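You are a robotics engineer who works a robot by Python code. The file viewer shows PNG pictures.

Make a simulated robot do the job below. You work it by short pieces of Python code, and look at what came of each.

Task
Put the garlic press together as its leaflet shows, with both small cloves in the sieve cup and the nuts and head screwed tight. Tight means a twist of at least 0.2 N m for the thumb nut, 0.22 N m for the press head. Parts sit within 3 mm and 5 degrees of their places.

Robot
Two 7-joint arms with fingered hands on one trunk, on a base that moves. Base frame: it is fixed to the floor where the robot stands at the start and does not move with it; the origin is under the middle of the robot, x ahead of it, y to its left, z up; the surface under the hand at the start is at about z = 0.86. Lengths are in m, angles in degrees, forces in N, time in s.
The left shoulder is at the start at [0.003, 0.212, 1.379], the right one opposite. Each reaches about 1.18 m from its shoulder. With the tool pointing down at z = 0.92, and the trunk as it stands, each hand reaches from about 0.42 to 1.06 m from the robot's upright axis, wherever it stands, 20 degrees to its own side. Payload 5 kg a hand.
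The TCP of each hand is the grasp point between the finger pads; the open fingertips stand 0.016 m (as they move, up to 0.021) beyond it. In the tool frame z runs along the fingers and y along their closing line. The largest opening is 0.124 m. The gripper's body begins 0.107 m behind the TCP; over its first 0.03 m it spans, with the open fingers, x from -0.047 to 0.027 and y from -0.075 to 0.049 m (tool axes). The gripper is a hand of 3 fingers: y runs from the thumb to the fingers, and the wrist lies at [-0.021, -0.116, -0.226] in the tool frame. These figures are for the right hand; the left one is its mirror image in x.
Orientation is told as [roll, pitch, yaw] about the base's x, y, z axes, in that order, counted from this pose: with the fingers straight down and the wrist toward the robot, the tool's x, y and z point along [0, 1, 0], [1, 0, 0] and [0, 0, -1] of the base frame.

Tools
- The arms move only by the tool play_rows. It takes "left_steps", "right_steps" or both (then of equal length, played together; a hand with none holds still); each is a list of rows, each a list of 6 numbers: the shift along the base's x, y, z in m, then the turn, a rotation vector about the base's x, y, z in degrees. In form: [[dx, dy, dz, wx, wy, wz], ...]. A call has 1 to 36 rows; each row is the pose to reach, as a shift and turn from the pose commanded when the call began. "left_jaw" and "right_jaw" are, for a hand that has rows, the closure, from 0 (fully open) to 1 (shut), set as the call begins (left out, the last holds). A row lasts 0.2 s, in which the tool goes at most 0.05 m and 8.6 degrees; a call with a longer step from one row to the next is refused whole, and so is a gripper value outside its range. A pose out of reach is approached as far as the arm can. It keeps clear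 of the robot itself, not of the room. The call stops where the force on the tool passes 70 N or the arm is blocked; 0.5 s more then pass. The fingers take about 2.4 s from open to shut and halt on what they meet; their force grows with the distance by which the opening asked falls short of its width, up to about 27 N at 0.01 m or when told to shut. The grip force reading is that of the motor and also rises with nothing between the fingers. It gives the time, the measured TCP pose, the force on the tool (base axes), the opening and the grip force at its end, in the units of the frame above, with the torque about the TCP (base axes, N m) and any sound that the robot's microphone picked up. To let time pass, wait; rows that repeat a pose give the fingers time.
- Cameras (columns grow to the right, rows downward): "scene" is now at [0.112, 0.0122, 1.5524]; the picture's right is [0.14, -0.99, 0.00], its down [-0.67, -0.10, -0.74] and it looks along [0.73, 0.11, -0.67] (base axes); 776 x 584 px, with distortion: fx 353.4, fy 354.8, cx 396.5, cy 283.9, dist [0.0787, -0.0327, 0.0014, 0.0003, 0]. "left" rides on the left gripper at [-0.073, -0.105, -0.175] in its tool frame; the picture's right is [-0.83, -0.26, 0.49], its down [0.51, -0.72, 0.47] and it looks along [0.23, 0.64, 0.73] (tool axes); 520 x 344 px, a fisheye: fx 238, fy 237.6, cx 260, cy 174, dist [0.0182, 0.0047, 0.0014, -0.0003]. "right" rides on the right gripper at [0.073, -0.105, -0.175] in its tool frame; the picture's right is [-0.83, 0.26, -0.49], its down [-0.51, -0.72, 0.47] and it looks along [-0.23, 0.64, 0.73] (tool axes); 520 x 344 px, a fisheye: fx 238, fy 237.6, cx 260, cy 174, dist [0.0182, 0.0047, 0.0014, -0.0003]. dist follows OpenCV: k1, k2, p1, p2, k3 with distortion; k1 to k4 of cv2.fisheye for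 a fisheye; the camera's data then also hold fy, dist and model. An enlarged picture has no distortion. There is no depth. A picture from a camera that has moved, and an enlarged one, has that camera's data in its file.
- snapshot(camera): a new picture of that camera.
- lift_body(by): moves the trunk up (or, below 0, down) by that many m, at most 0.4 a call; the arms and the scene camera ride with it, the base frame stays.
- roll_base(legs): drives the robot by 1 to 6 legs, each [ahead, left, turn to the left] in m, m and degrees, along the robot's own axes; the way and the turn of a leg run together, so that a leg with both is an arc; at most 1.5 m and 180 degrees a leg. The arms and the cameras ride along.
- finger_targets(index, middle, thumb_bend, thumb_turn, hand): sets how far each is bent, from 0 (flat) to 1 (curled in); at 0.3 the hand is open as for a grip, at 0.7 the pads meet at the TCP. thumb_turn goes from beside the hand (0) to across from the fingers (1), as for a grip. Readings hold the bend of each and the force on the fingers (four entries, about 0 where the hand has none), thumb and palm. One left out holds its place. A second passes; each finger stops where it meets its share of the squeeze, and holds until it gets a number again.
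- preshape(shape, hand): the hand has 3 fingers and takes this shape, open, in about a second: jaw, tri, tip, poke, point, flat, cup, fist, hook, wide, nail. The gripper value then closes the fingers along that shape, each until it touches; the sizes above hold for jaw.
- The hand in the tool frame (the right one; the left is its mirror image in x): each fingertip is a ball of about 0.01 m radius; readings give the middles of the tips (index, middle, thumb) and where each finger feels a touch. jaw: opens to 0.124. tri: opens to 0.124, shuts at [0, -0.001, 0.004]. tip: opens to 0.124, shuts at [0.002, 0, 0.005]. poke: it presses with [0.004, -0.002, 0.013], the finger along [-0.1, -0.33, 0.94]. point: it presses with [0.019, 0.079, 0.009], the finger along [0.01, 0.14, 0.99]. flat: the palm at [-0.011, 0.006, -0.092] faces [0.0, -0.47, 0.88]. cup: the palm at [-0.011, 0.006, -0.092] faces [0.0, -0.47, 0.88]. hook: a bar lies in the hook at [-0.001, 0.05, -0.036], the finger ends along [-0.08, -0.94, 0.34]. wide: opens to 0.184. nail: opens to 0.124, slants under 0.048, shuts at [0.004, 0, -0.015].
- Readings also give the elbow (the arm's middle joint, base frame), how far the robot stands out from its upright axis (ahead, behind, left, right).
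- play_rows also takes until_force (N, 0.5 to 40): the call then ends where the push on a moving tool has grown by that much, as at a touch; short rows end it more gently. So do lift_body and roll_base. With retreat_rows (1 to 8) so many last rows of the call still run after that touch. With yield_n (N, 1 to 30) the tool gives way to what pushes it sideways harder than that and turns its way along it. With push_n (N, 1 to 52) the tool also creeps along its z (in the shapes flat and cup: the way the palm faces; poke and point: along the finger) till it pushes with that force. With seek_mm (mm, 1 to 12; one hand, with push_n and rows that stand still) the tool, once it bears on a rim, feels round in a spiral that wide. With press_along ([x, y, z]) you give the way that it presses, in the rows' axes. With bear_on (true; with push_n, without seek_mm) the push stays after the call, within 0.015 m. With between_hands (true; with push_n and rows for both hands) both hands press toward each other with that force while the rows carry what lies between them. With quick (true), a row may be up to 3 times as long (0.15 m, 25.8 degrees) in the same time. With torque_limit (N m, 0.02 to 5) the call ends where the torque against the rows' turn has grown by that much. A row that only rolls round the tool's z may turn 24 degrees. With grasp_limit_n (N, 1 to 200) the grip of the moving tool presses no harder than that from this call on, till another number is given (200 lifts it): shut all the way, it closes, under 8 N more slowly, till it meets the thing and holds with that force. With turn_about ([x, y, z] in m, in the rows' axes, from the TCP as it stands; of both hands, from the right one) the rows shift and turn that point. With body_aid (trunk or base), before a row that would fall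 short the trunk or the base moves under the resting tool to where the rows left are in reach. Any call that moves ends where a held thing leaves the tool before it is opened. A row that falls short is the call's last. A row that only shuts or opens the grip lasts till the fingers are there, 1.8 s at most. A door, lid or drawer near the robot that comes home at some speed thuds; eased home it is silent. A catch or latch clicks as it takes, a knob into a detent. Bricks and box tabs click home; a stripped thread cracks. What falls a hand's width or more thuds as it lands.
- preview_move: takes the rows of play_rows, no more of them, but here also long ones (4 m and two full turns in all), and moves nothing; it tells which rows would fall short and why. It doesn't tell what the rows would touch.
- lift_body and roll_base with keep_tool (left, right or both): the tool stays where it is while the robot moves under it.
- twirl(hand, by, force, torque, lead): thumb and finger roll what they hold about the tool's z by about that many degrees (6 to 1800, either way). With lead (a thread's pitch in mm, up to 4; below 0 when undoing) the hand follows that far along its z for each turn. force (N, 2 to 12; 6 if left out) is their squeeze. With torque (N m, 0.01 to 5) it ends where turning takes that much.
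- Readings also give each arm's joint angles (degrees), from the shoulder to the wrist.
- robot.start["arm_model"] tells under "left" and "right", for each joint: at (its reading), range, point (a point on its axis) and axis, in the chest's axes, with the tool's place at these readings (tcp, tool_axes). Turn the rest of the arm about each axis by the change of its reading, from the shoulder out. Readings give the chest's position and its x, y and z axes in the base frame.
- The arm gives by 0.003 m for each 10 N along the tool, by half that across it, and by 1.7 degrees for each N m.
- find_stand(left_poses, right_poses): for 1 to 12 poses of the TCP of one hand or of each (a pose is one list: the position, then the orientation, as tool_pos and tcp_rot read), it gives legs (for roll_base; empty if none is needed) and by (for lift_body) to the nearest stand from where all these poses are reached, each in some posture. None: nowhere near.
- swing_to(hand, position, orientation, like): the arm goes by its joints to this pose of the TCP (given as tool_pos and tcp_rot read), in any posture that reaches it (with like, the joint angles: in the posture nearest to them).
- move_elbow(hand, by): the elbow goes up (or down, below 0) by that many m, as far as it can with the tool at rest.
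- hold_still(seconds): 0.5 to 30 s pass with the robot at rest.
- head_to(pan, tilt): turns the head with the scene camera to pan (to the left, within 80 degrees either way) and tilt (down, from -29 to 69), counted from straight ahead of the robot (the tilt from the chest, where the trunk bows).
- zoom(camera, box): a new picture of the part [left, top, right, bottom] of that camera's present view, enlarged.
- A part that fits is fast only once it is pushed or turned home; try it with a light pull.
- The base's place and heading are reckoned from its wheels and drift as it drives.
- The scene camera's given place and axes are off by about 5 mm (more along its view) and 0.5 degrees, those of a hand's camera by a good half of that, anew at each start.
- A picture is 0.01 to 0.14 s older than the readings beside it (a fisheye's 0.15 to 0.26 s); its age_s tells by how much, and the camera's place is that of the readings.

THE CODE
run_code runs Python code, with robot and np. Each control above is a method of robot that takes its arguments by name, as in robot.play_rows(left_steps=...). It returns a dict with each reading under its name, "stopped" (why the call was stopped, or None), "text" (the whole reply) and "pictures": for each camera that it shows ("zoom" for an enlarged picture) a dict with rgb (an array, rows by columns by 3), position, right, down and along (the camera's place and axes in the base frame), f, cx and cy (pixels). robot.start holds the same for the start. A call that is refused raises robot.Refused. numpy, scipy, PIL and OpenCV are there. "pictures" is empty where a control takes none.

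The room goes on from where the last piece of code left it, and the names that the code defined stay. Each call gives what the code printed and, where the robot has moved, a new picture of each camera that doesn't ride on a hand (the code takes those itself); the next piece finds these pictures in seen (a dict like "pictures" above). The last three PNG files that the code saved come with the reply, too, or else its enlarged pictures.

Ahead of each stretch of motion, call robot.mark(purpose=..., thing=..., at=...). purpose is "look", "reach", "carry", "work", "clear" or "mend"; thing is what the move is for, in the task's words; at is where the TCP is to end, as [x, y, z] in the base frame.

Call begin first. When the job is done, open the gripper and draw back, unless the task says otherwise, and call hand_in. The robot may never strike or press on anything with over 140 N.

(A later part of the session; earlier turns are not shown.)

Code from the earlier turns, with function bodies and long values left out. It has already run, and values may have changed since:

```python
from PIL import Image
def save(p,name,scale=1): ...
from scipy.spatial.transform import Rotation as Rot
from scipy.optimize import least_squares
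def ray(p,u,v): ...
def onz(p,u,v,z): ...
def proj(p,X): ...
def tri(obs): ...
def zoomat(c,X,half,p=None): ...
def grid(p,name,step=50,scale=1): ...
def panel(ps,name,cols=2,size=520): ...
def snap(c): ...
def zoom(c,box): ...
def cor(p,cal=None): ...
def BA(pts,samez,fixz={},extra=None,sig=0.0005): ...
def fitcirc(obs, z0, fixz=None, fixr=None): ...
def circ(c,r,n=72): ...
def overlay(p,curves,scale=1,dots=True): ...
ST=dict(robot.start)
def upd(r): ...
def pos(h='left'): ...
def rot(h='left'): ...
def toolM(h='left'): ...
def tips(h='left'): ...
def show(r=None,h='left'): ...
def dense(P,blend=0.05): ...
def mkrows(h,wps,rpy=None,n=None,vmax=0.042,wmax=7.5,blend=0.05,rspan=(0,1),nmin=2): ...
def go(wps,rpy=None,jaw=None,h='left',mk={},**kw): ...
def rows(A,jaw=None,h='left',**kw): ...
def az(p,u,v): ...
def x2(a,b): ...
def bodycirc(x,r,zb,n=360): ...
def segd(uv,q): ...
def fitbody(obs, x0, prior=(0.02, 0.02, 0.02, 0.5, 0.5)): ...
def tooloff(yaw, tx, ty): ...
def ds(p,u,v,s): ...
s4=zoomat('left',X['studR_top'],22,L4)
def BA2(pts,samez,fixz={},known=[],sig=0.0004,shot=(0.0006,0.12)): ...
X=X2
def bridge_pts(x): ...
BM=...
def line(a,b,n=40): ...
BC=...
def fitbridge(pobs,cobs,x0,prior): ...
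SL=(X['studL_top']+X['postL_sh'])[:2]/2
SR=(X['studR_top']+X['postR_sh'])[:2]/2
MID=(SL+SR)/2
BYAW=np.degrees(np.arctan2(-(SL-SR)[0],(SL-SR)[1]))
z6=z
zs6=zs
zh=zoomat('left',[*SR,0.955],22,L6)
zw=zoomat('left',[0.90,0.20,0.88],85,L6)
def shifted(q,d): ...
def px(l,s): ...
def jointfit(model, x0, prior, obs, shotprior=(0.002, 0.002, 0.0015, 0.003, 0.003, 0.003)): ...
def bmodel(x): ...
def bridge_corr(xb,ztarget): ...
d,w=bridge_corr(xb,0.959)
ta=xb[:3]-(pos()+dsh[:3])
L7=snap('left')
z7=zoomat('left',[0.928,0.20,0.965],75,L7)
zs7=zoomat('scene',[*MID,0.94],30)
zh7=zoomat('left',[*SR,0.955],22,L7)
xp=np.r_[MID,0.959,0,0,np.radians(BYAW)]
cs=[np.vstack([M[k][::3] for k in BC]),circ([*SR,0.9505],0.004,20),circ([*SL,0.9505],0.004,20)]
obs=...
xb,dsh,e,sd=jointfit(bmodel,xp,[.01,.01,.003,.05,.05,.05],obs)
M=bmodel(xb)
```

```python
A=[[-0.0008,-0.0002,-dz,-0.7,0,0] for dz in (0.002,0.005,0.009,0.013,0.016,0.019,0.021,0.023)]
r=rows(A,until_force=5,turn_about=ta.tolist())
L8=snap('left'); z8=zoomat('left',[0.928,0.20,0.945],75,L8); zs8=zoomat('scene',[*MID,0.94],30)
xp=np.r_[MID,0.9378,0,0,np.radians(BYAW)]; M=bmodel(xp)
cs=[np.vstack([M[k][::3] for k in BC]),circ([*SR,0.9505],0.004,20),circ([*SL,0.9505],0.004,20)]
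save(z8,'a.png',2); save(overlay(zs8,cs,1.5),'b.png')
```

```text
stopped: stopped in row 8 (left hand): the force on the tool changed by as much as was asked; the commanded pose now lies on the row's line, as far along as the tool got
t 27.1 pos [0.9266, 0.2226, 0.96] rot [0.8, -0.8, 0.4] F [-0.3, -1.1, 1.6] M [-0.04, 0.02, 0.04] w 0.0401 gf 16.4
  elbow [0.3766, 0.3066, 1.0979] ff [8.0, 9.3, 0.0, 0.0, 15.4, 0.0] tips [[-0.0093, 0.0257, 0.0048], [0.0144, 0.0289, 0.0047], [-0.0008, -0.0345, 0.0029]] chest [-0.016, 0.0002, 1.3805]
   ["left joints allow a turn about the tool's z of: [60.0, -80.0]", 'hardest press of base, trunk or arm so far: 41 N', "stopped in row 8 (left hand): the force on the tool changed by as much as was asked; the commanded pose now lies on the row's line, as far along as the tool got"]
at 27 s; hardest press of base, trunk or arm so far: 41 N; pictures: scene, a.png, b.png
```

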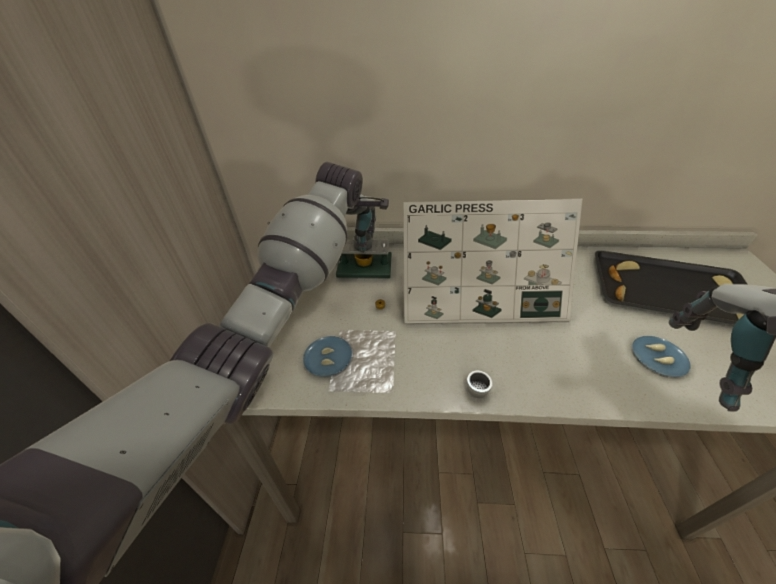

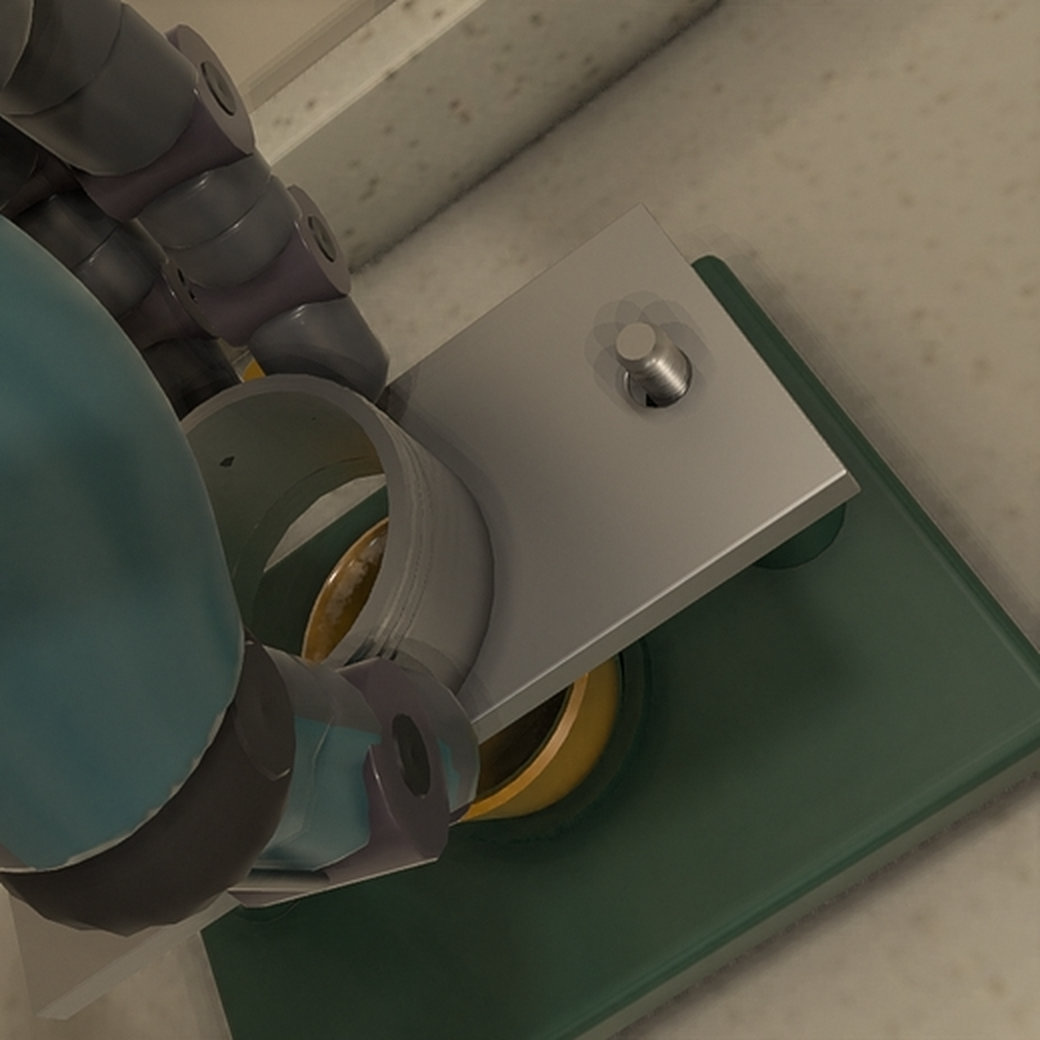

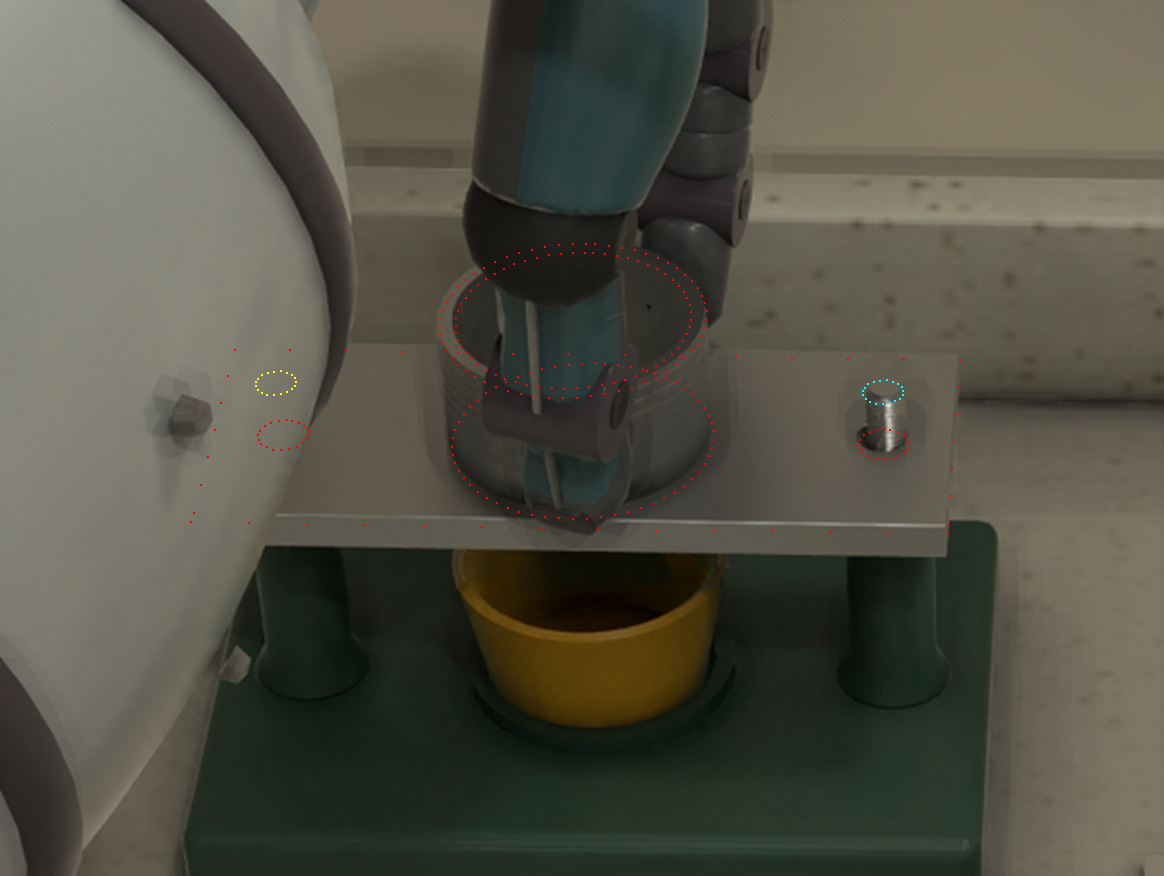

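```python
robot.mark(purpose='clear',thing='bridge',at=[0.90,0.222,1.01])
r=rows([[0,0,0]],jaw=0.38)
p=pos()
r=go([[p[0],p[1],1.0],[0.86,0.215,1.015]],[0,0,-5],mk=dict(vmax=0.03,blend=0.025,rspan=(0.3,1)))
NUT1=X['nutnear'][:2].copy()
robot.mark(purpose='reach',thing='thumb nut',at=[*NUT1,0.875])
r=upd(robot.preshape(shape='tip',hand='left')); show(r); print(ST['left_bend'])
L9=snap('left'); save(L9,'a.png',2)
zn=zoomat('left',X['nutfar'],50,L9); save(zn,'b.png',2)
zs=zoomat('scene',[0.88,0.228,0.99],50); save(zs,'c.png',1.5)
```

```text
stopped: None
t 28.6 pos [0.9262, 0.2235, 0.9599] rot [0.8, -0.8, 0.4] F [-0.1, -0.4, -0.1] M [-0.01, -0.01, -0.03] w 0.0762 gf 0.0
  elbow [0.3766, 0.3066, 1.0979] ff [0.0, 0.0, 0.0, 0.1, 0.0, 0.0] tips [[-0.0093, 0.0479, 0.0051], [0.0166, 0.0483, 0.0049], [0.0001, -0.05, 0.0037]] chest [-0.0158, 0.0004, 1.3805]
   ["left joints allow a turn about the tool's z of: [60.0, -80.0]", 'hardest press of base, trunk or arm so far: 41 N']
stopped: None
t 30.3 pos [0.8616, 0.2155, 1.017] rot [0.1, -0.1, -5.0] F [-0.3, 0.2, 0.1] M [-0.01, 0.01, 0.0] w 0.0761 gf 0.0
  elbow [0.3491, 0.3442, 1.0737] ff [0.0, 0.0, 0.0, 0.0, 0.0, 0.1] tips [[-0.0093, 0.0479, 0.0051], [0.0166, 0.0483, 0.0049], [-0.0003, -0.0479, 0.004]] chest [-0.0155, 0.0003, 1.3805]
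   ["left joints allow a turn about the tool's z of: [90.0, -130.0]", 'hardest press of base, trunk or arm so far: 41 N']
stopped: None
t 31.2 pos [0.8613, 0.2157, 1.0174] rot [0.1, -0.1, -5.0] F [-0.5, -0.3, 0.1] M [0.0, -0.01, -0.02] w 0.1117 gf 0.1
  elbow [0.3491, 0.3442, 1.0737] ff [0.0, 0.1, 0.1, 0.0, 0.0, 0.1] tips [[0.0, 0.0696, 0.003], [0.013, -0.0033, -0.0535], [0.0005, -0.0713, 0.002]] chest [-0.0159, 0.0004, 1.3806]
   ['hardest press of base, trunk or arm so far: 41 N']
[0.32, 0.92, 0.33, 0.97]
at 33 s; hardest press of base, trunk or arm so far: 41 N; pictures: scene, a.png, b.png, c.png
```

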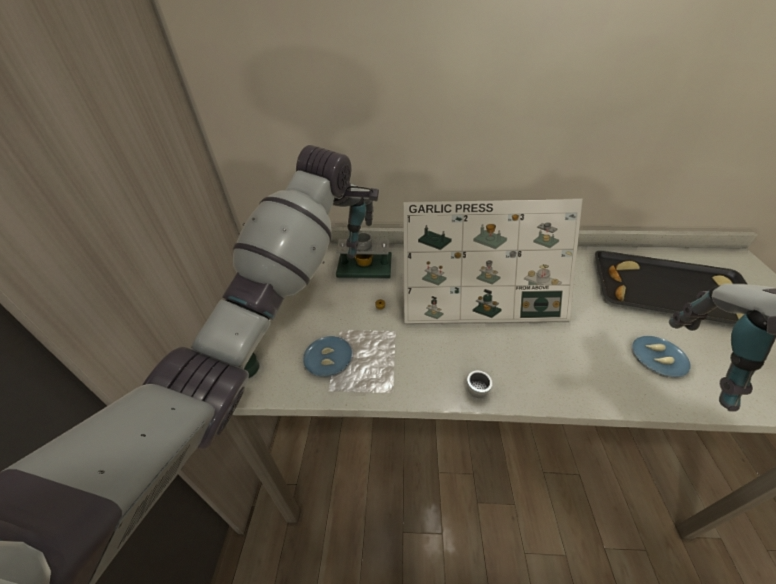

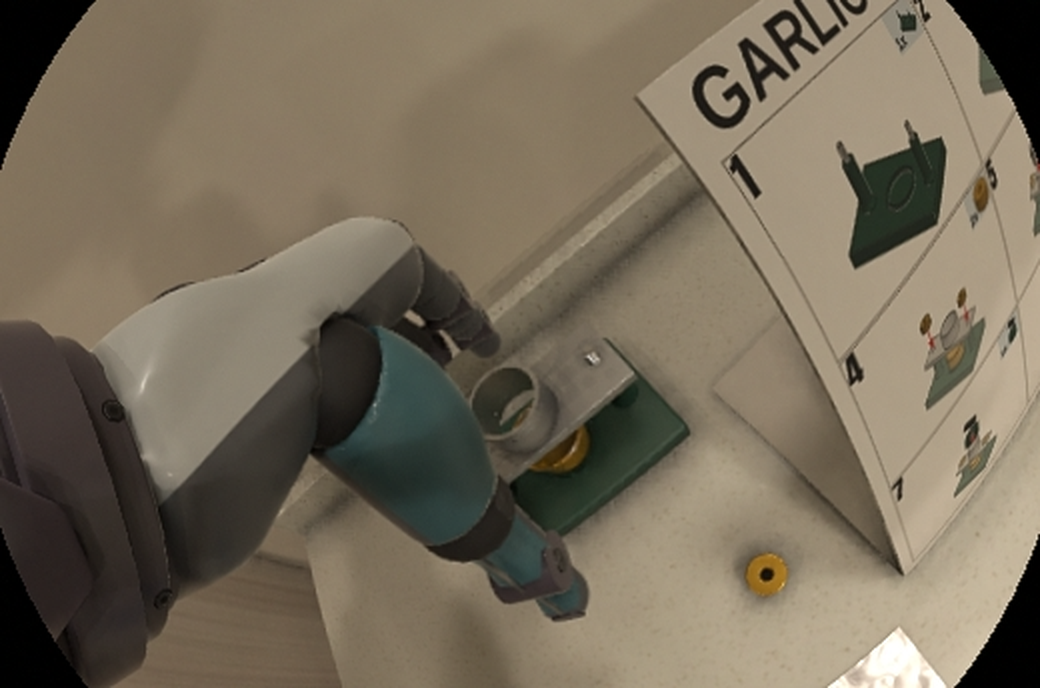

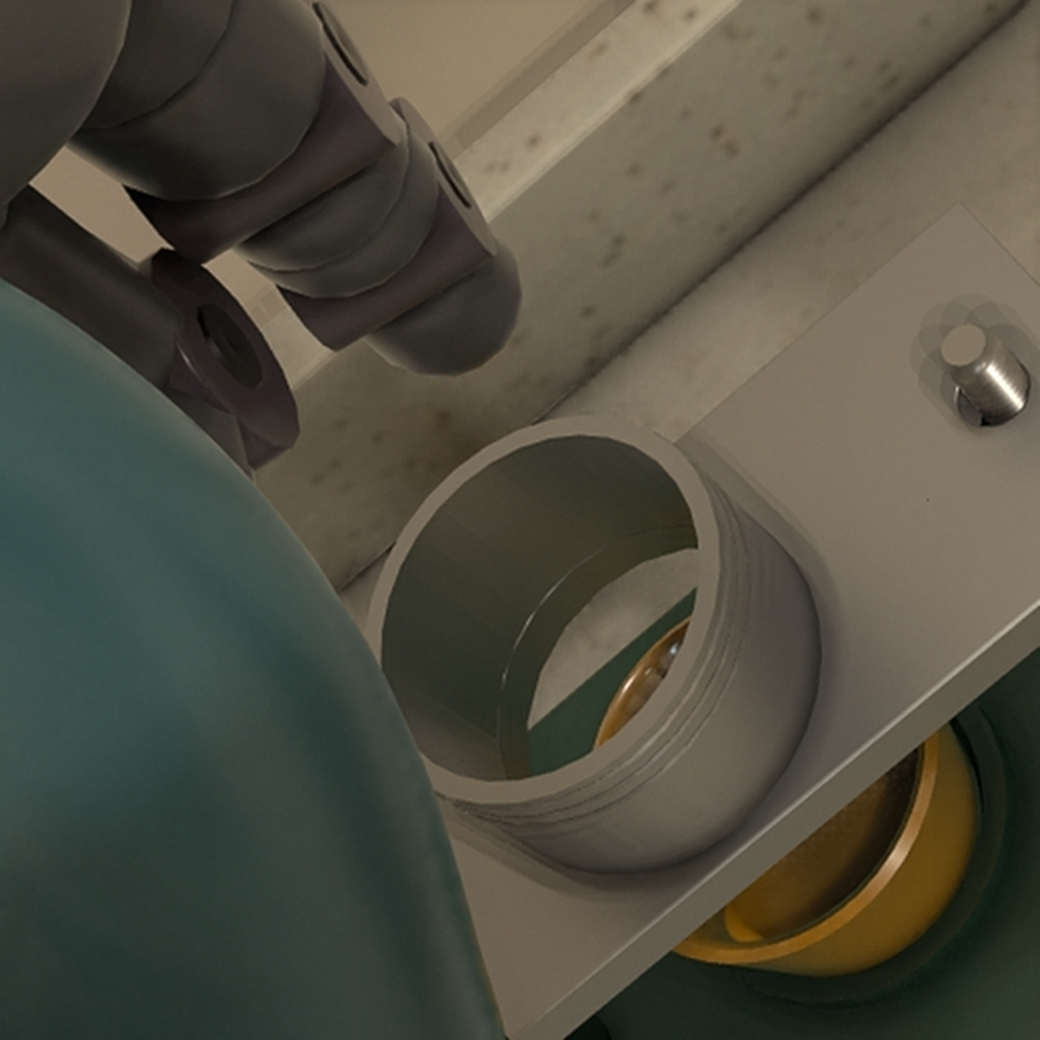

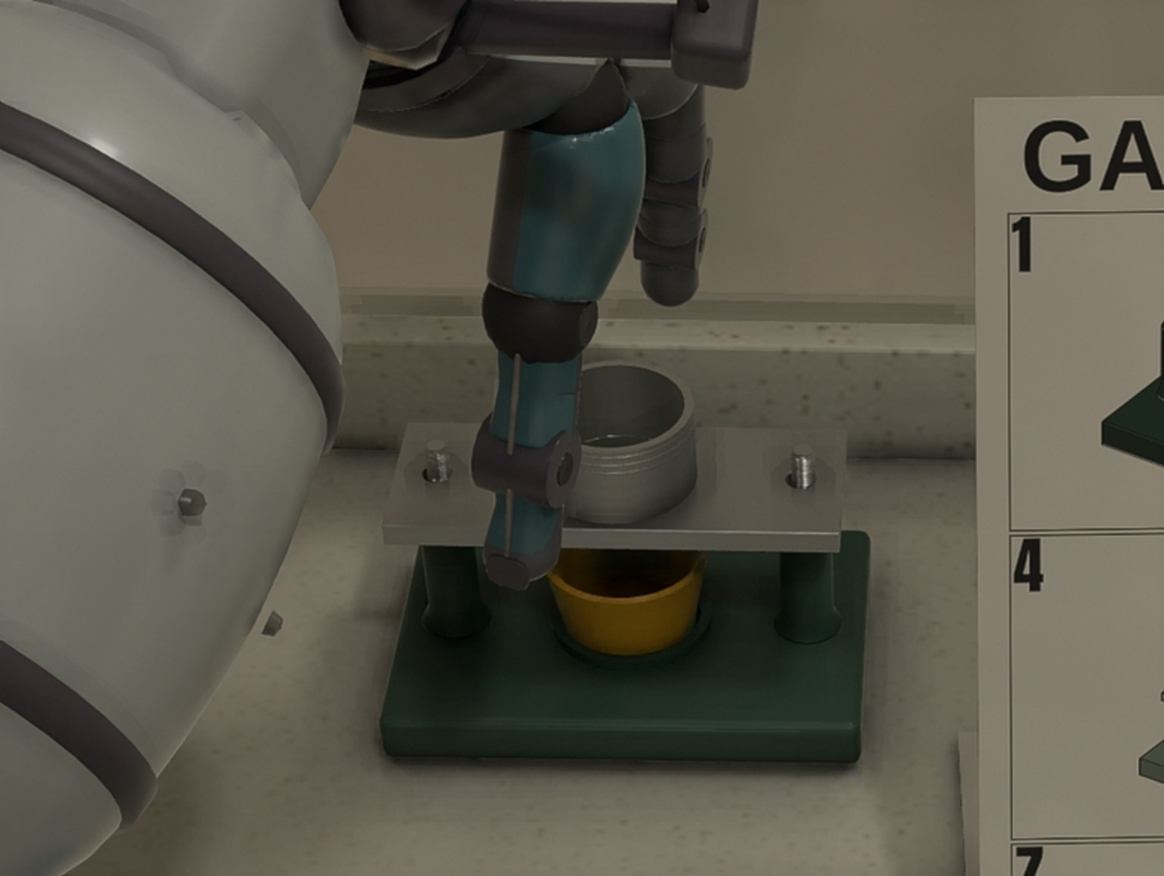

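```python
gN=NUT1-tooloff(7,-0.001,0)
r=go([[0.785,0.168,0.985],[gN[0],gN[1],0.94],[gN[0],gN[1],0.897]],[0,0,7],jaw=0.62,mk=dict(vmax=0.03,rspan=(0,0.8)))
L10=snap('left'); z=zoomat('left',[*NUT1,0.88],45,L10)
save(overlay(z,[circ([*NUT1,0.8754],0.0132,40),circ([*NUT1,0.8754],0.0045,20),circ([*NUT1,0.8595],0.0132,40),tips()],2),'a.png')
zs=zoomat('scene',[*NUT1,0.89],25); save(overlay(zs,[circ([*NUT1,0.8754],0.0132,40),tips()],1.5),'b.png')
```

```text
stopped: None
t 36.9 pos [0.7629, 0.1505, 0.8963] rot [-0.5, 0.1, 6.9] F [-0.4, -0.4, -0.4] M [-0.01, 0.01, 0.02] w 0.0483 gf 0.1
  elbow [0.254, 0.3136, 0.9826] ff [0.0, 0.0, 0.0, 0.0, 0.0, 0.1] tips [[-0.001, 0.0334, 0.0054], [0.0127, -0.004, -0.0568], [-0.0004, -0.0338, 0.0031]] chest [-0.0158, 0.0003, 1.3806]
   ["left joints allow a turn about the tool's z of: [200.0, -170.0]", 'hardest press of base, trunk or arm so far: 41 N']
at 37 s; hardest press of base, trunk or arm so far: 41 N; pictures: scene, a.png, b.png
```

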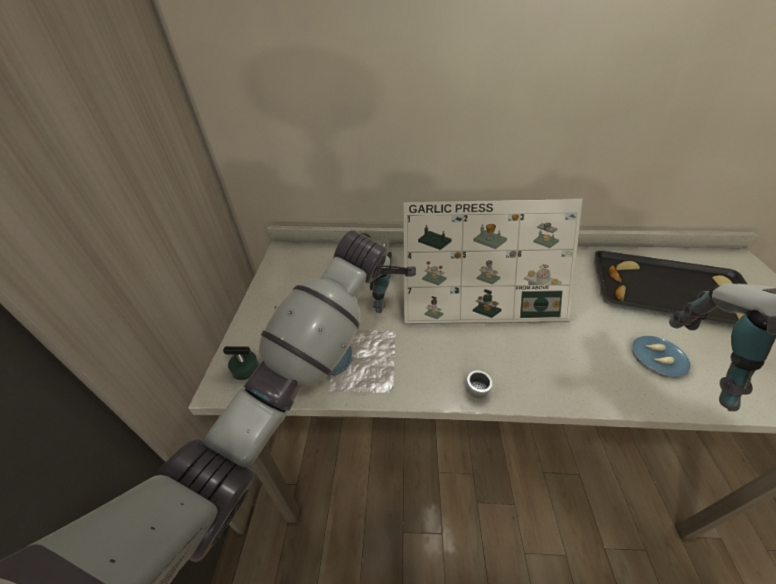

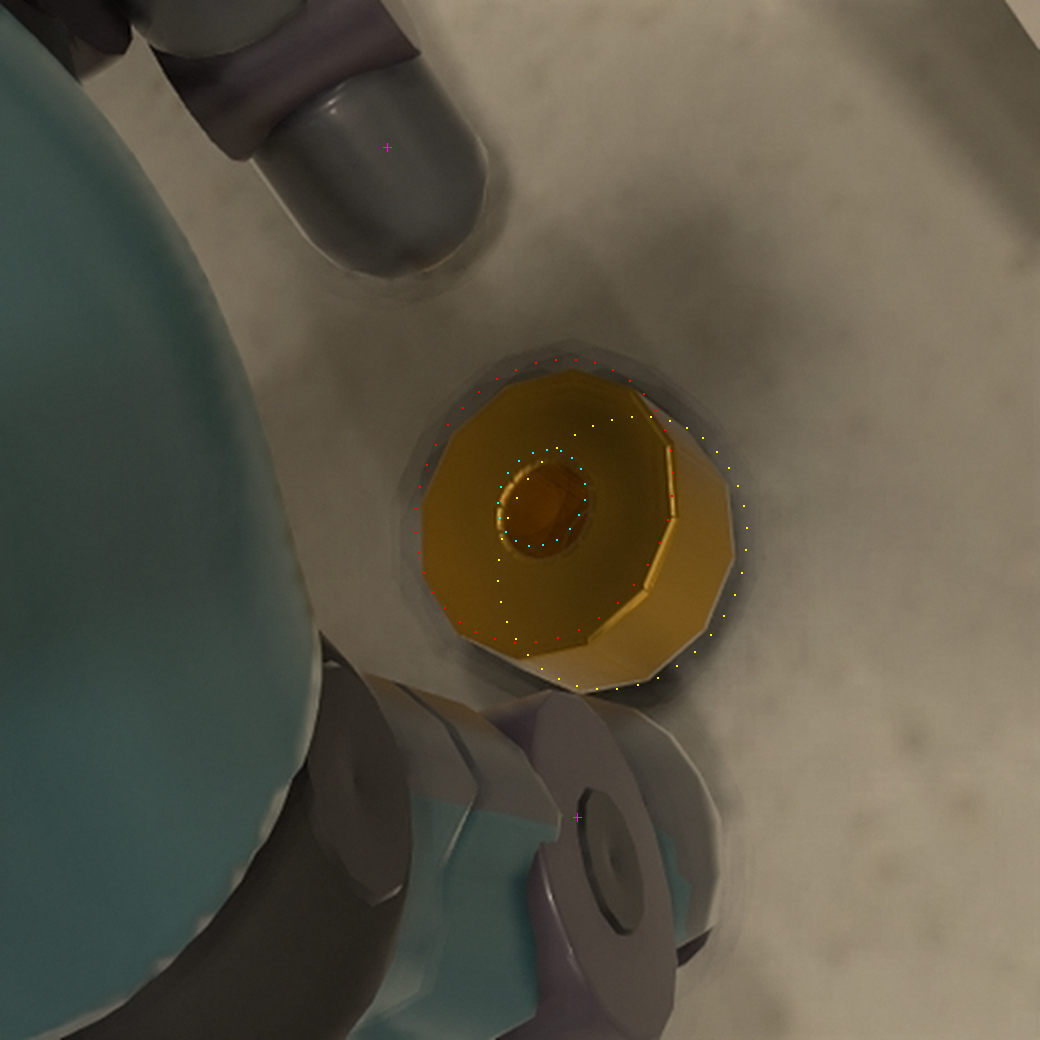

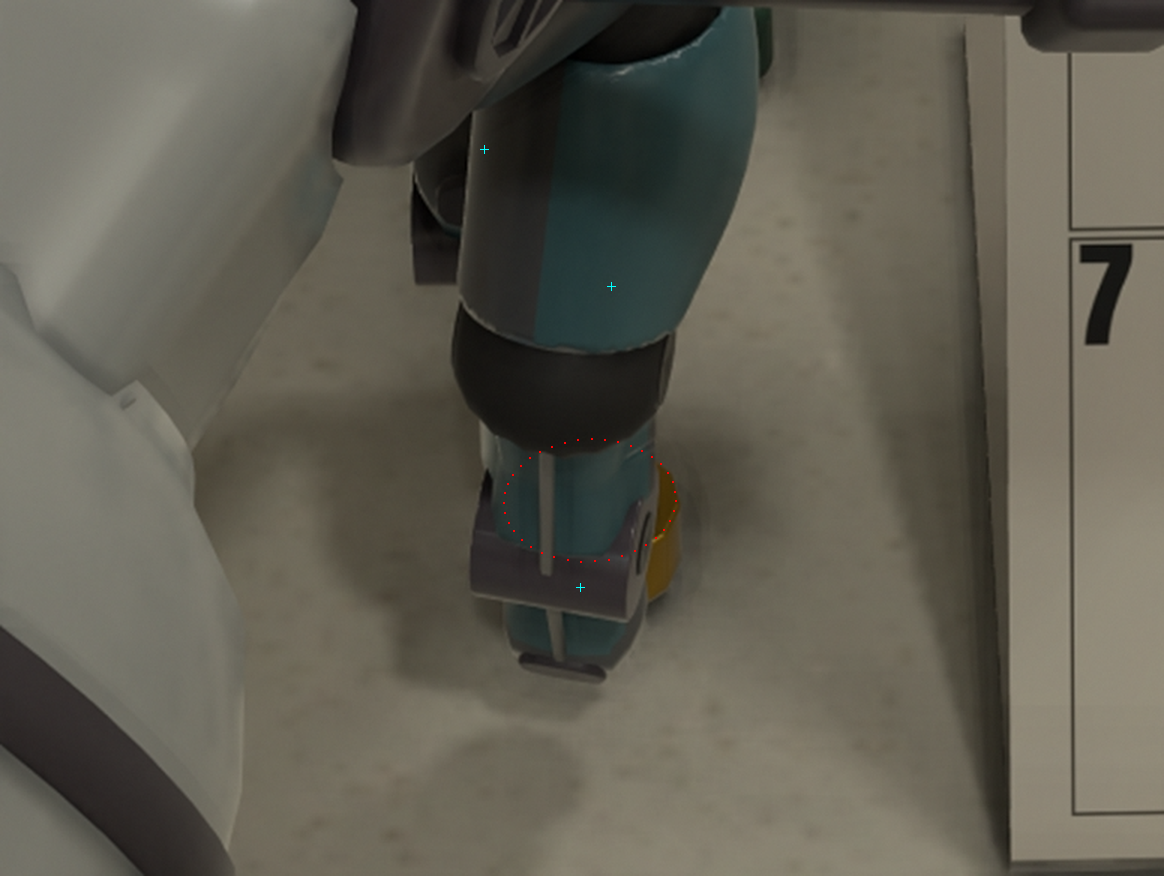

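```python
V=[(575,370),(636,392),(672,445),(677,520),(650,590),(590,643),(520,659),(460,637),(423,577),(422,503),(455,432),(512,383)]
P=np.array([onz(cor(z),*px(v,2),0.8754) for v in V]); c=P.mean(0); print(c,np.linalg.norm(P-c,axis=1).mean())
ang=np.degrees(np.arctan2(*(P-c)[:,1::-1].T)); print(np.mod(ang,30))
for top,bot in [((677,520),(735,560)),((650,590),(708,628)),((590,643),(648,679)),((520,659),(582,692))]:
    a=onz(cor(z),*px(top,2),0.8754); o,d=ray(cor(z),*px(bot,2)); t=((a-o)[:2]@d[:2])/(d[:2]@d[:2]); print('side height',0.8754-(o+d*t)[2])
print('in tool',toolM().T@(c-pos()))
# stud pitch from the close picture
g=np.array(Image.fromarray(s4['rgb'].astype(np.uint8)).crop((250,250,390,390)).resize((980,980),Image.BICUBIC)); save({'rgb':g},'a.png')
```

```text
[0.7632 0.1512 0.8754] 0.013389644403588662
[5.9106 5.201  6.0882 5.3267 7.049  6.4536 6.3267 7.4401 6.2689 5.9262
 5.0009 4.4632]
side height 0.012174195508763863
side height 0.01198057378495665
side height 0.011645974933351733
side height 0.011805499047666146
in tool [0.0009 0.0004 0.0209]
at 37 s; hardest press of base, trunk or arm so far: 41 N; pictures: a.png
```

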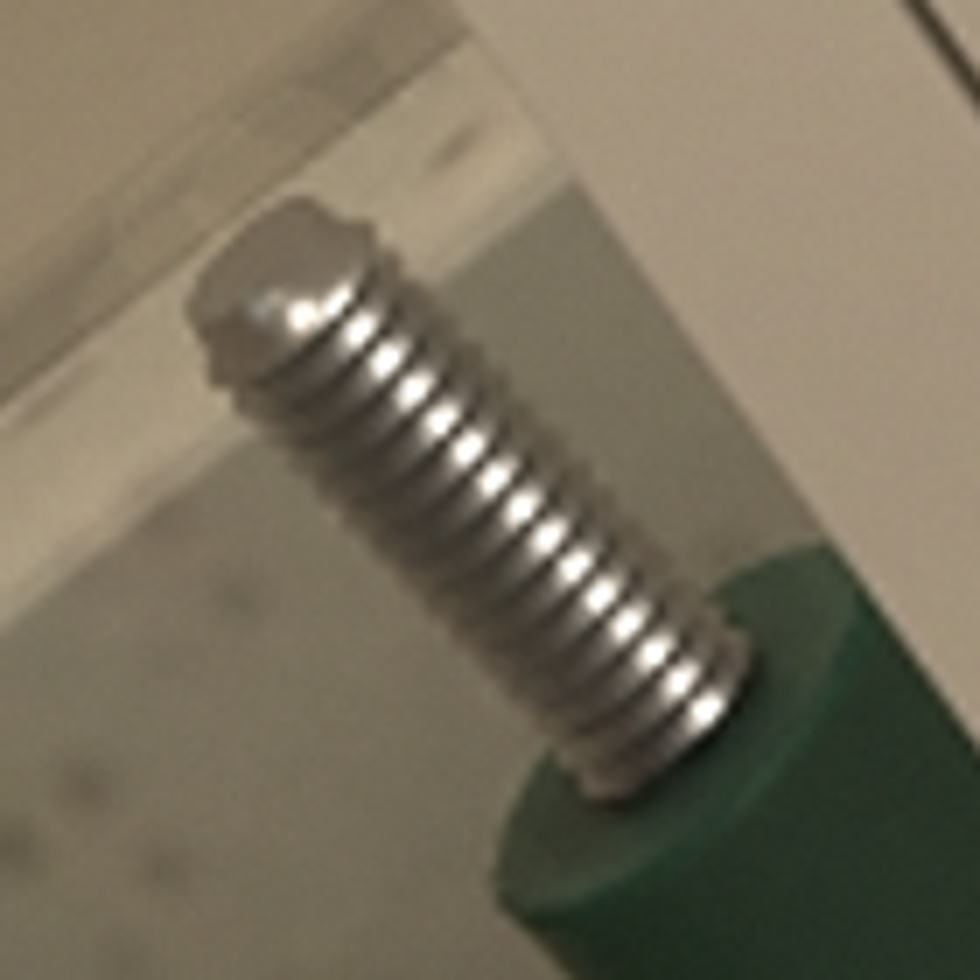

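```python
gN=c[:2]-tooloff(21,-0.0012,0)
r=go([[gN[0],gN[1],0.8765]],[0,0,21],mk=dict(vmax=0.008,wmax=6,rspan=(0,0.8)),until_force=3)
L11=snap('left'); z=zoomat('left',[*NUT1,0.875],45,L11)
save(overlay(z,[circ(c,0.0132,40),circ(c,0.0045,20),tips()],2),'a.png')
```

```text
stopped: None
t 38.4 pos [0.7617, 0.1535, 0.8765] rot [0.3, 0.1, 20.8] F [-0.2, -0.8, 2.6] M [0.05, -0.1, 0.0] w 0.0469 gf 0.0
  elbow [0.2595, 0.3068, 0.9832] ff [2.9, 0.1, 0.1, 0.0, 0.0, 0.1] tips [[0.0006, 0.0336, 0.0048], [0.0127, -0.004, -0.0568], [-0.0004, -0.0338, 0.0031]] chest [-0.0175, 0.0001, 1.3811]
   ["left joints allow a turn about the tool's z of: [210.0, -150.0]", 'hardest press of base, trunk or arm so far: 41 N']
at 38 s; hardest press of base, trunk or arm so far: 41 N; pictures: scene, a.png
```

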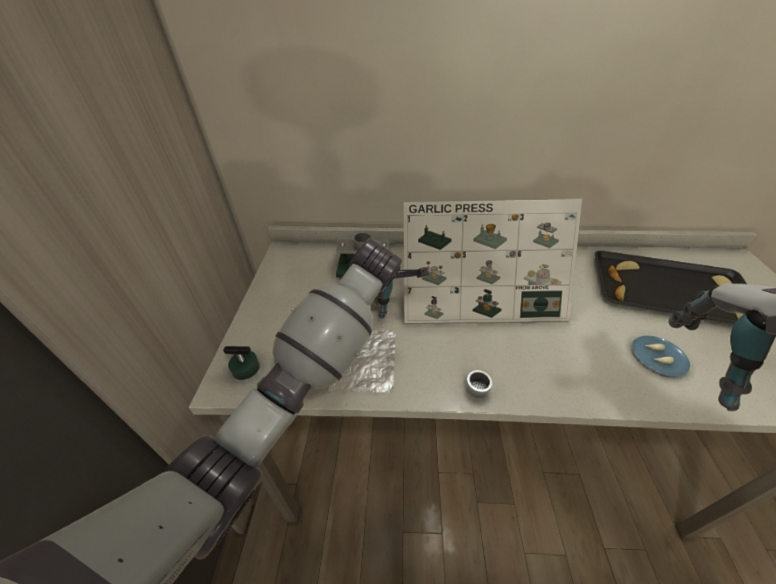

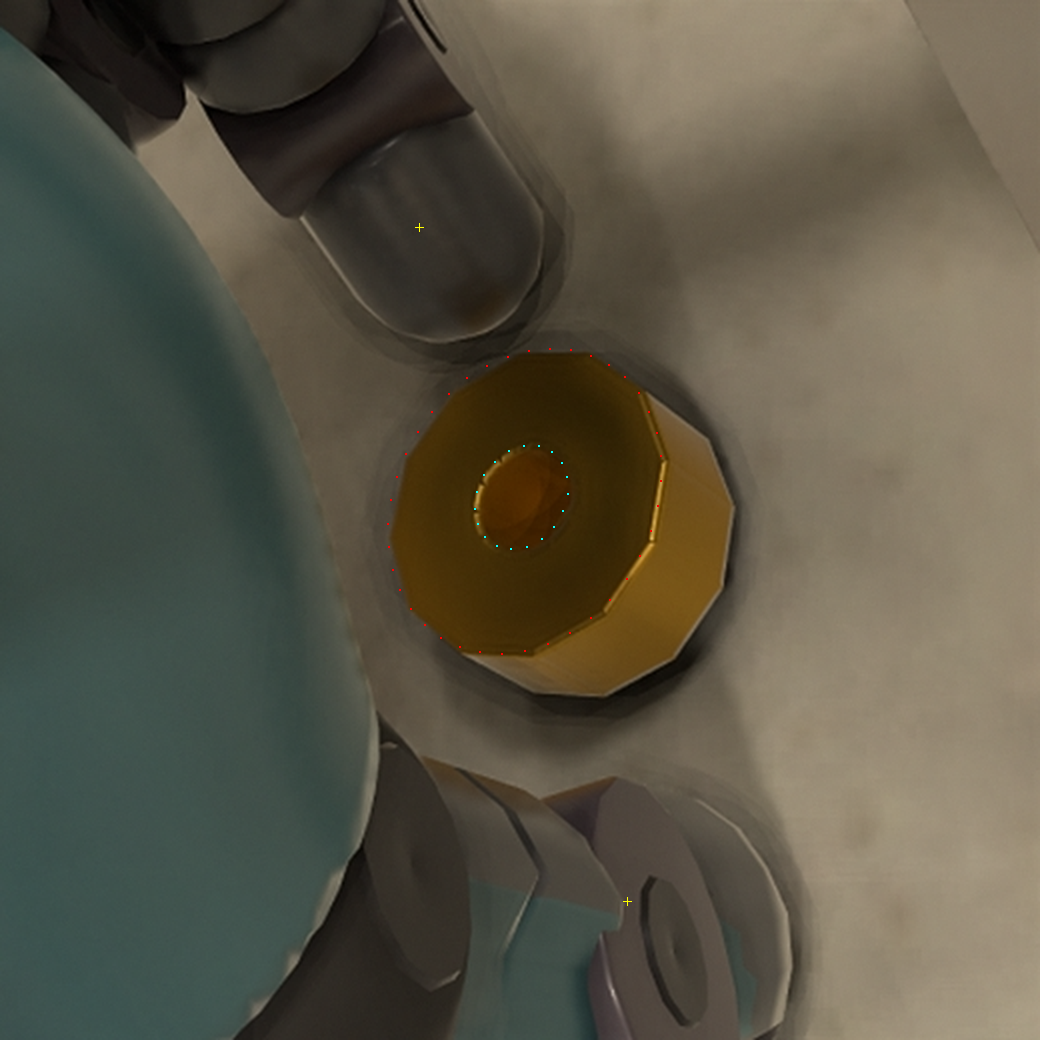

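```python
r=rows([[0.0004,-0.001,0.0012]]*8,jaw=1.0,grasp_limit_n=8)
L11=snap('left'); z=zoomat('left',[*NUT1,0.875],45,L11)
save(overlay(z,[circ(c,0.0132,40),circ(c,0.0045,20),tips()],2),'a.png')
```

```text
stopped: None
t 40.5 pos [0.7635, 0.1535, 0.8774] rot [0.3, 0.2, 20.8] F [-0.4, 0.4, 2.0] M [0.01, -0.02, -0.01] w 0.0218 gf 7.8
  elbow [0.2593, 0.3068, 0.9841] ff [8.5, 0.0, 0.0, 0.1, 7.1, 0.0] tips [[-0.0017, 0.019, 0.0051], [0.0128, -0.004, -0.0646], [-0.0001, -0.0229, 0.004]] chest [-0.017, 0.0003, 1.381]
   ["left joints allow a turn about the tool's z of: [210.0, -150.0]", 'hardest press of base, trunk or arm so far: 41 N']
at 41 s; hardest press of base, trunk or arm so far: 41 N; pictures: scene, a.png
```

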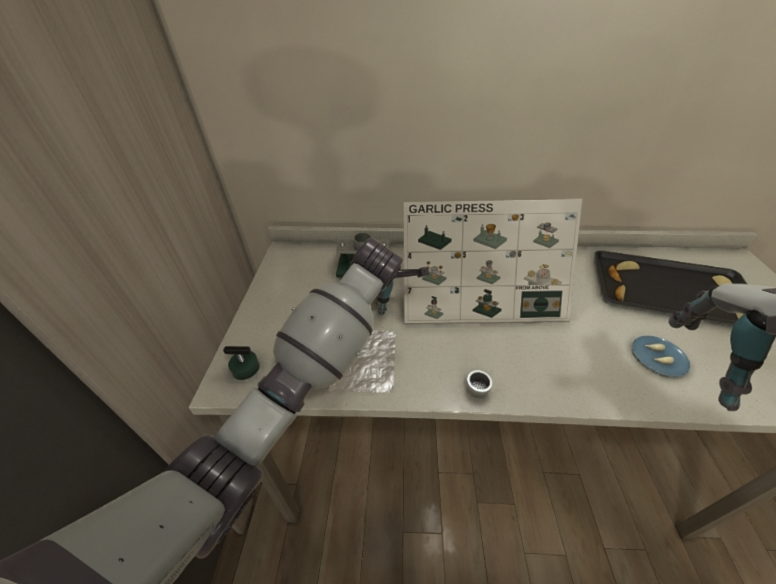

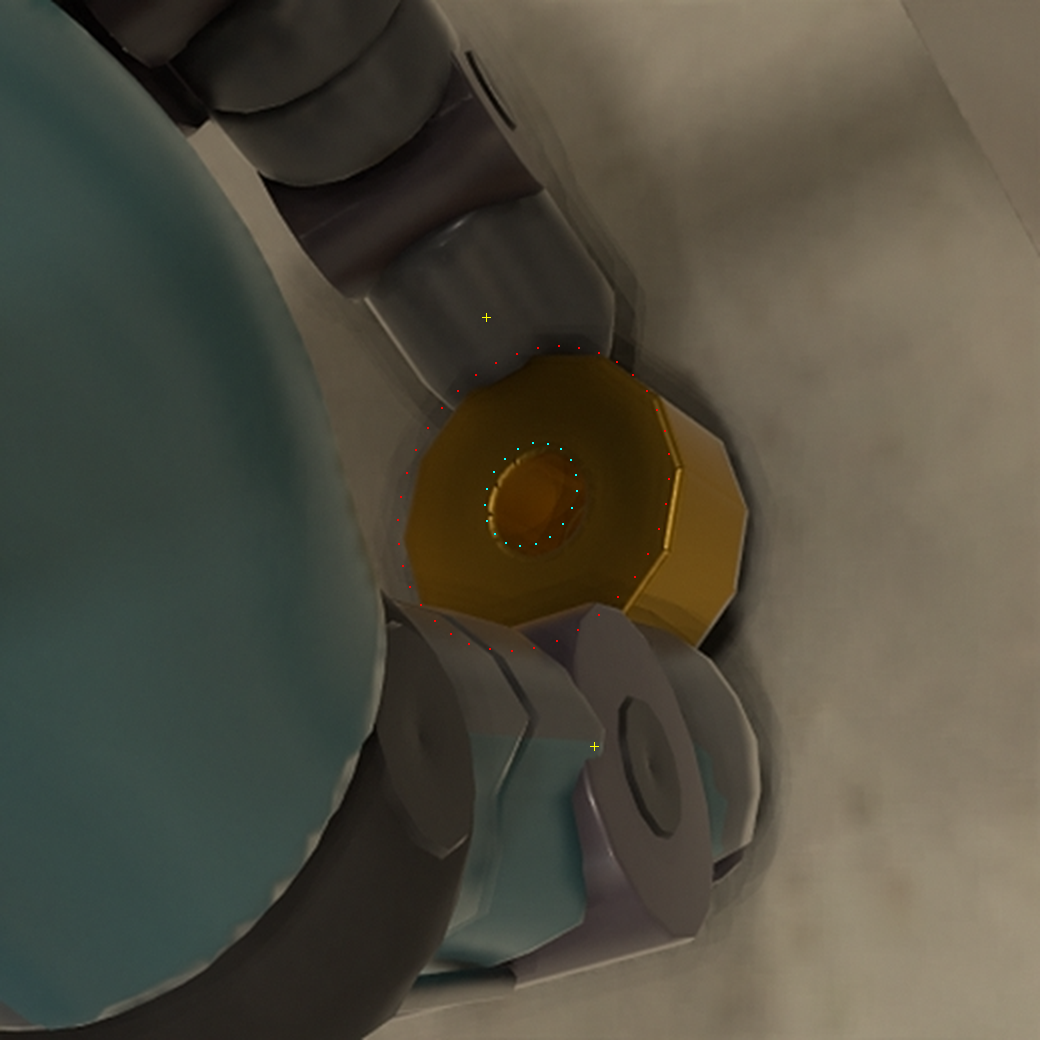

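```python
cn=onz(cor(z),*px((537,501),2),0.8754); off_n=rot().inv().apply(cn-pos()); print(cn,off_n)
T=np.r_[SL,0.9885]-Rot.from_euler('z',15,degrees=True).apply(off_n); print(T)
robot.mark(purpose='carry',thing='thumb nut',at=[T[0],T[1],0.965])
p=pos()
r=go([[p[0],p[1],0.92],[0.80,0.245,0.99],[T[0],T[1],1.01],T],[0,0,15],mk=dict(vmax=0.035,blend=0.04))
L12=snap('left'); z=zoomat('left',[*SL,0.965],50,L12); cn=pos()+rot().apply(off_n)
xp=np.r_[MID,0.9388,0,0,np.radians(BYAW)]; M=bmodel(xp)
save(overlay(z,[circ(cn,0.0134,40),circ(cn,0.0045,20),circ([*SL,0.9505],0.003,20),circ([*SL,0.9388],0.0052,20),np.vstack([M['front'],M['lend'],M['back'],M['barrel'][::3]])],2),'a.png')
zs=zoomat('scene',[*MID,0.95],30); save(zs,'b.png',1.5)
```

```text
[0.7625 0.1505 0.8754] [-0.002  -0.0024 -0.002 ]
[0.9169 0.2906 0.9905]
stopped: None
t 43.4 pos [0.916, 0.2895, 0.99] rot [-0.3, 0.0, 14.9] F [-0.3, 0.4, -0.2] M [0.0, -0.01, 0.0] w 0.0208 gf 7.8
  elbow [0.3739, 0.3363, 1.1038] ff [6.6, 0.0, 0.1, 0.1, 6.4, 0.0] tips [[-0.0017, 0.019, 0.0051], [0.013, -0.0027, -0.0707], [-0.0001, -0.0229, 0.004]] chest [-0.0175, -0.0002, 1.3814]
   ["left joints allow a turn about the tool's z of: [80.0, -80.0]", 'hardest press of base, trunk or arm so far: 41 N']
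at 43 s; hardest press of base, trunk or arm so far: 41 N; pictures: scene, a.png, b.png
```

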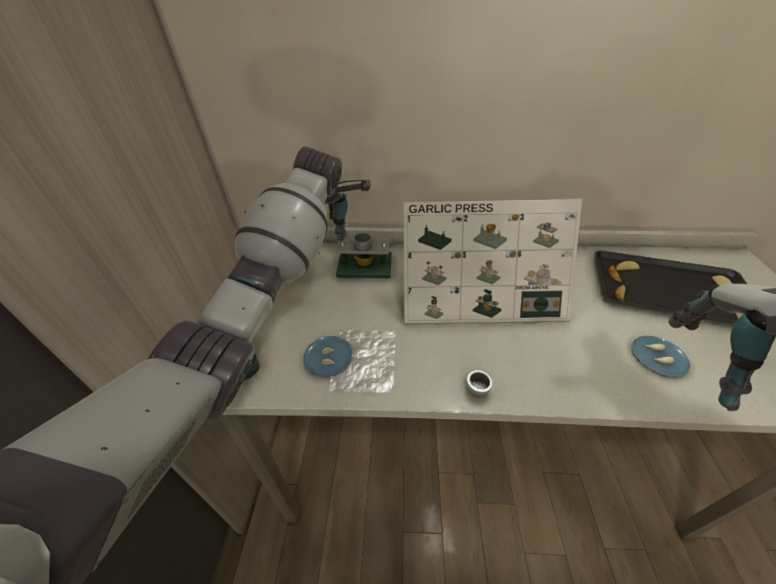

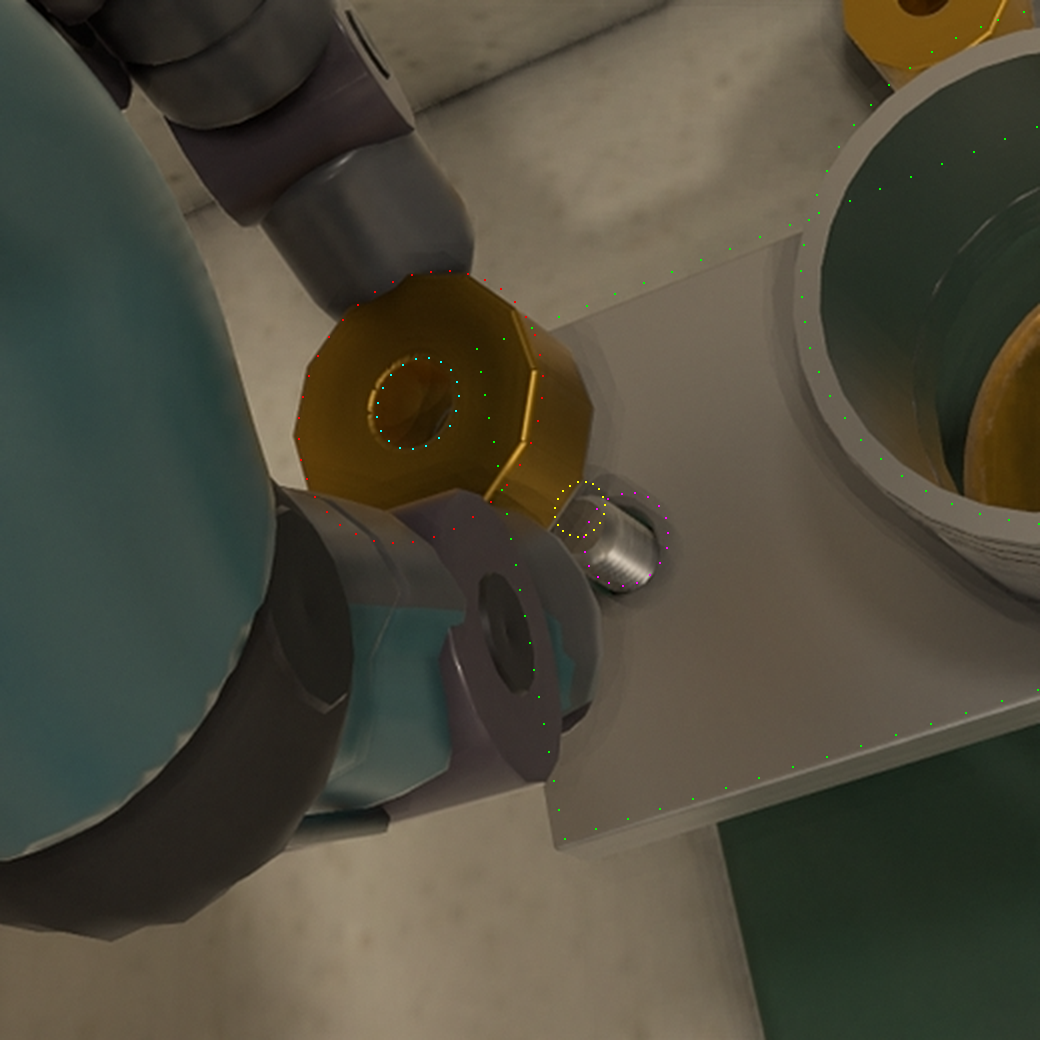

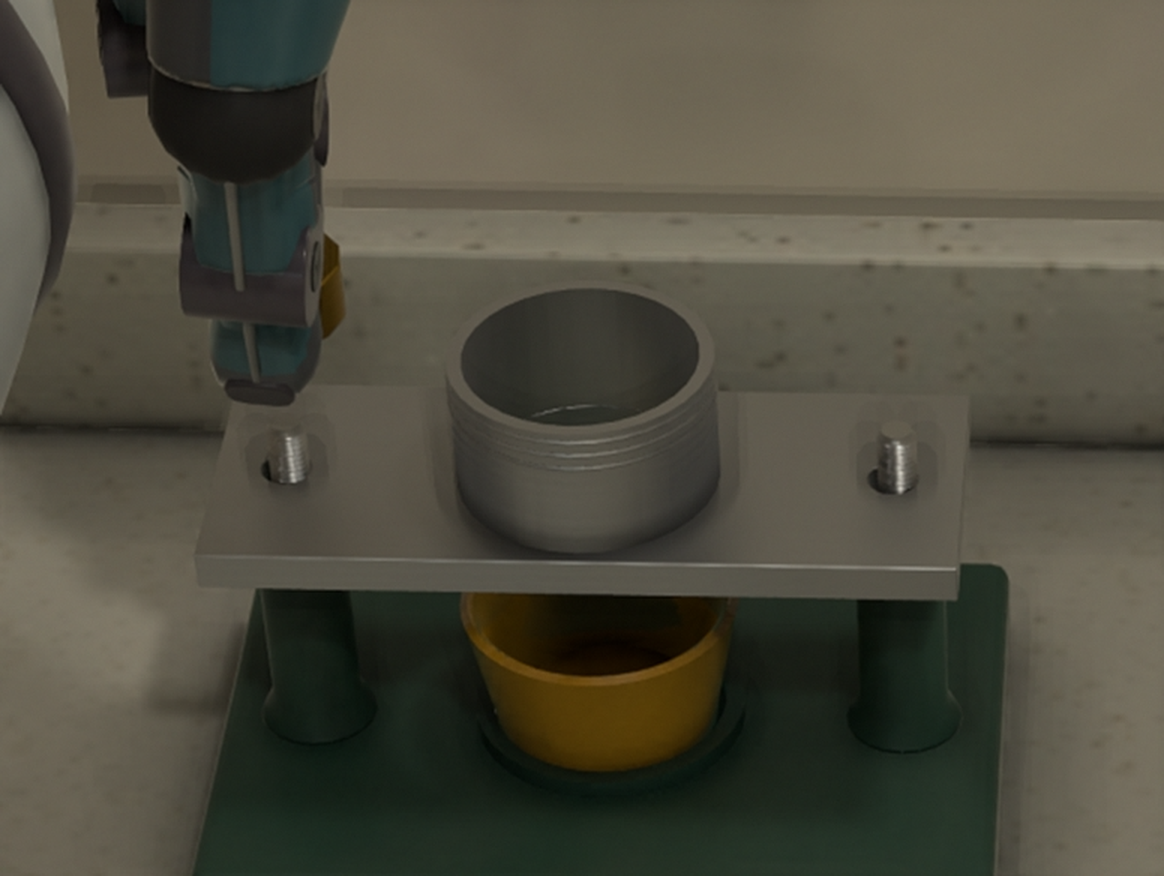

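```python
st=onz(cor(z),*px((578,521),2),0.9505); cn=onz(cor(z),*px((413,402),2),cn[2]); fl0=onz(cor(z),*px((557,846),2),0.9388)
bar0=fitcirc([(z,px([(795,285),(815,200),(870,105),(950,48),(1035,28),(812,385),(860,470),(940,523),(1030,540)],2))],0.968,fixz=0.968,fixr=0.0262)
print(st,cn,fl0,bar0); off_n=rot().inv().apply(cn-pos())
d=st-cn; print(d)
dz=0.9685-cn[2]
r=rows([[d[0],d[1],dz*f] for f in (0.25,0.6,0.88,1)])
L13=snap('left'); z=zoomat('left',[*SL,0.95],50,L13); cn=pos()+rot().apply(off_n)
save(overlay(z,[circ(cn,0.0134,40),circ(cn,0.0045,20),circ(st,0.003,20),[fl0],circ(bar0[0],0.0262,90)],2),'a.png')
zs=zoomat('scene',[*MID,0.95],30); save(overlay(zs,[circ([*SL,cn[2]],0.0134,40),circ([*SL,cn[2]-0.012],0.0134,40)],1.5),'b.png')
```

```text
[0.9143 0.288  0.9505] [0.9149 0.2872 0.988 ] [0.8845 0.299  0.9388] (array([0.9212, 0.2288, 0.968 , 0.0262]), 0.00038308811553663117)
[-0.0006  0.0009 -0.0375]
stopped: None
t 44.7 pos [0.9164, 0.2916, 0.97] rot [-0.2, 0.0, 14.9] F [-0.1, 0.2, -1.0] M [0.03, -0.02, 0.01] w 0.0208 gf 7.8
  elbow [0.3708, 0.338, 1.0986] ff [6.5, 0.0, 0.0, 0.0, 6.5, 0.0] tips [[-0.0017, 0.019, 0.0051], [0.013, -0.0027, -0.0707], [-0.0001, -0.0229, 0.004]] chest [-0.0175, -0.0002, 1.3814]
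   ["left joints allow a turn about the tool's z of: [80.0, -80.0]", 'hardest press of base, trunk or arm so far: 41 N']
at 45 s; hardest press of base, trunk or arm so far: 41 N; pictures: scene, a.png, b.png
```

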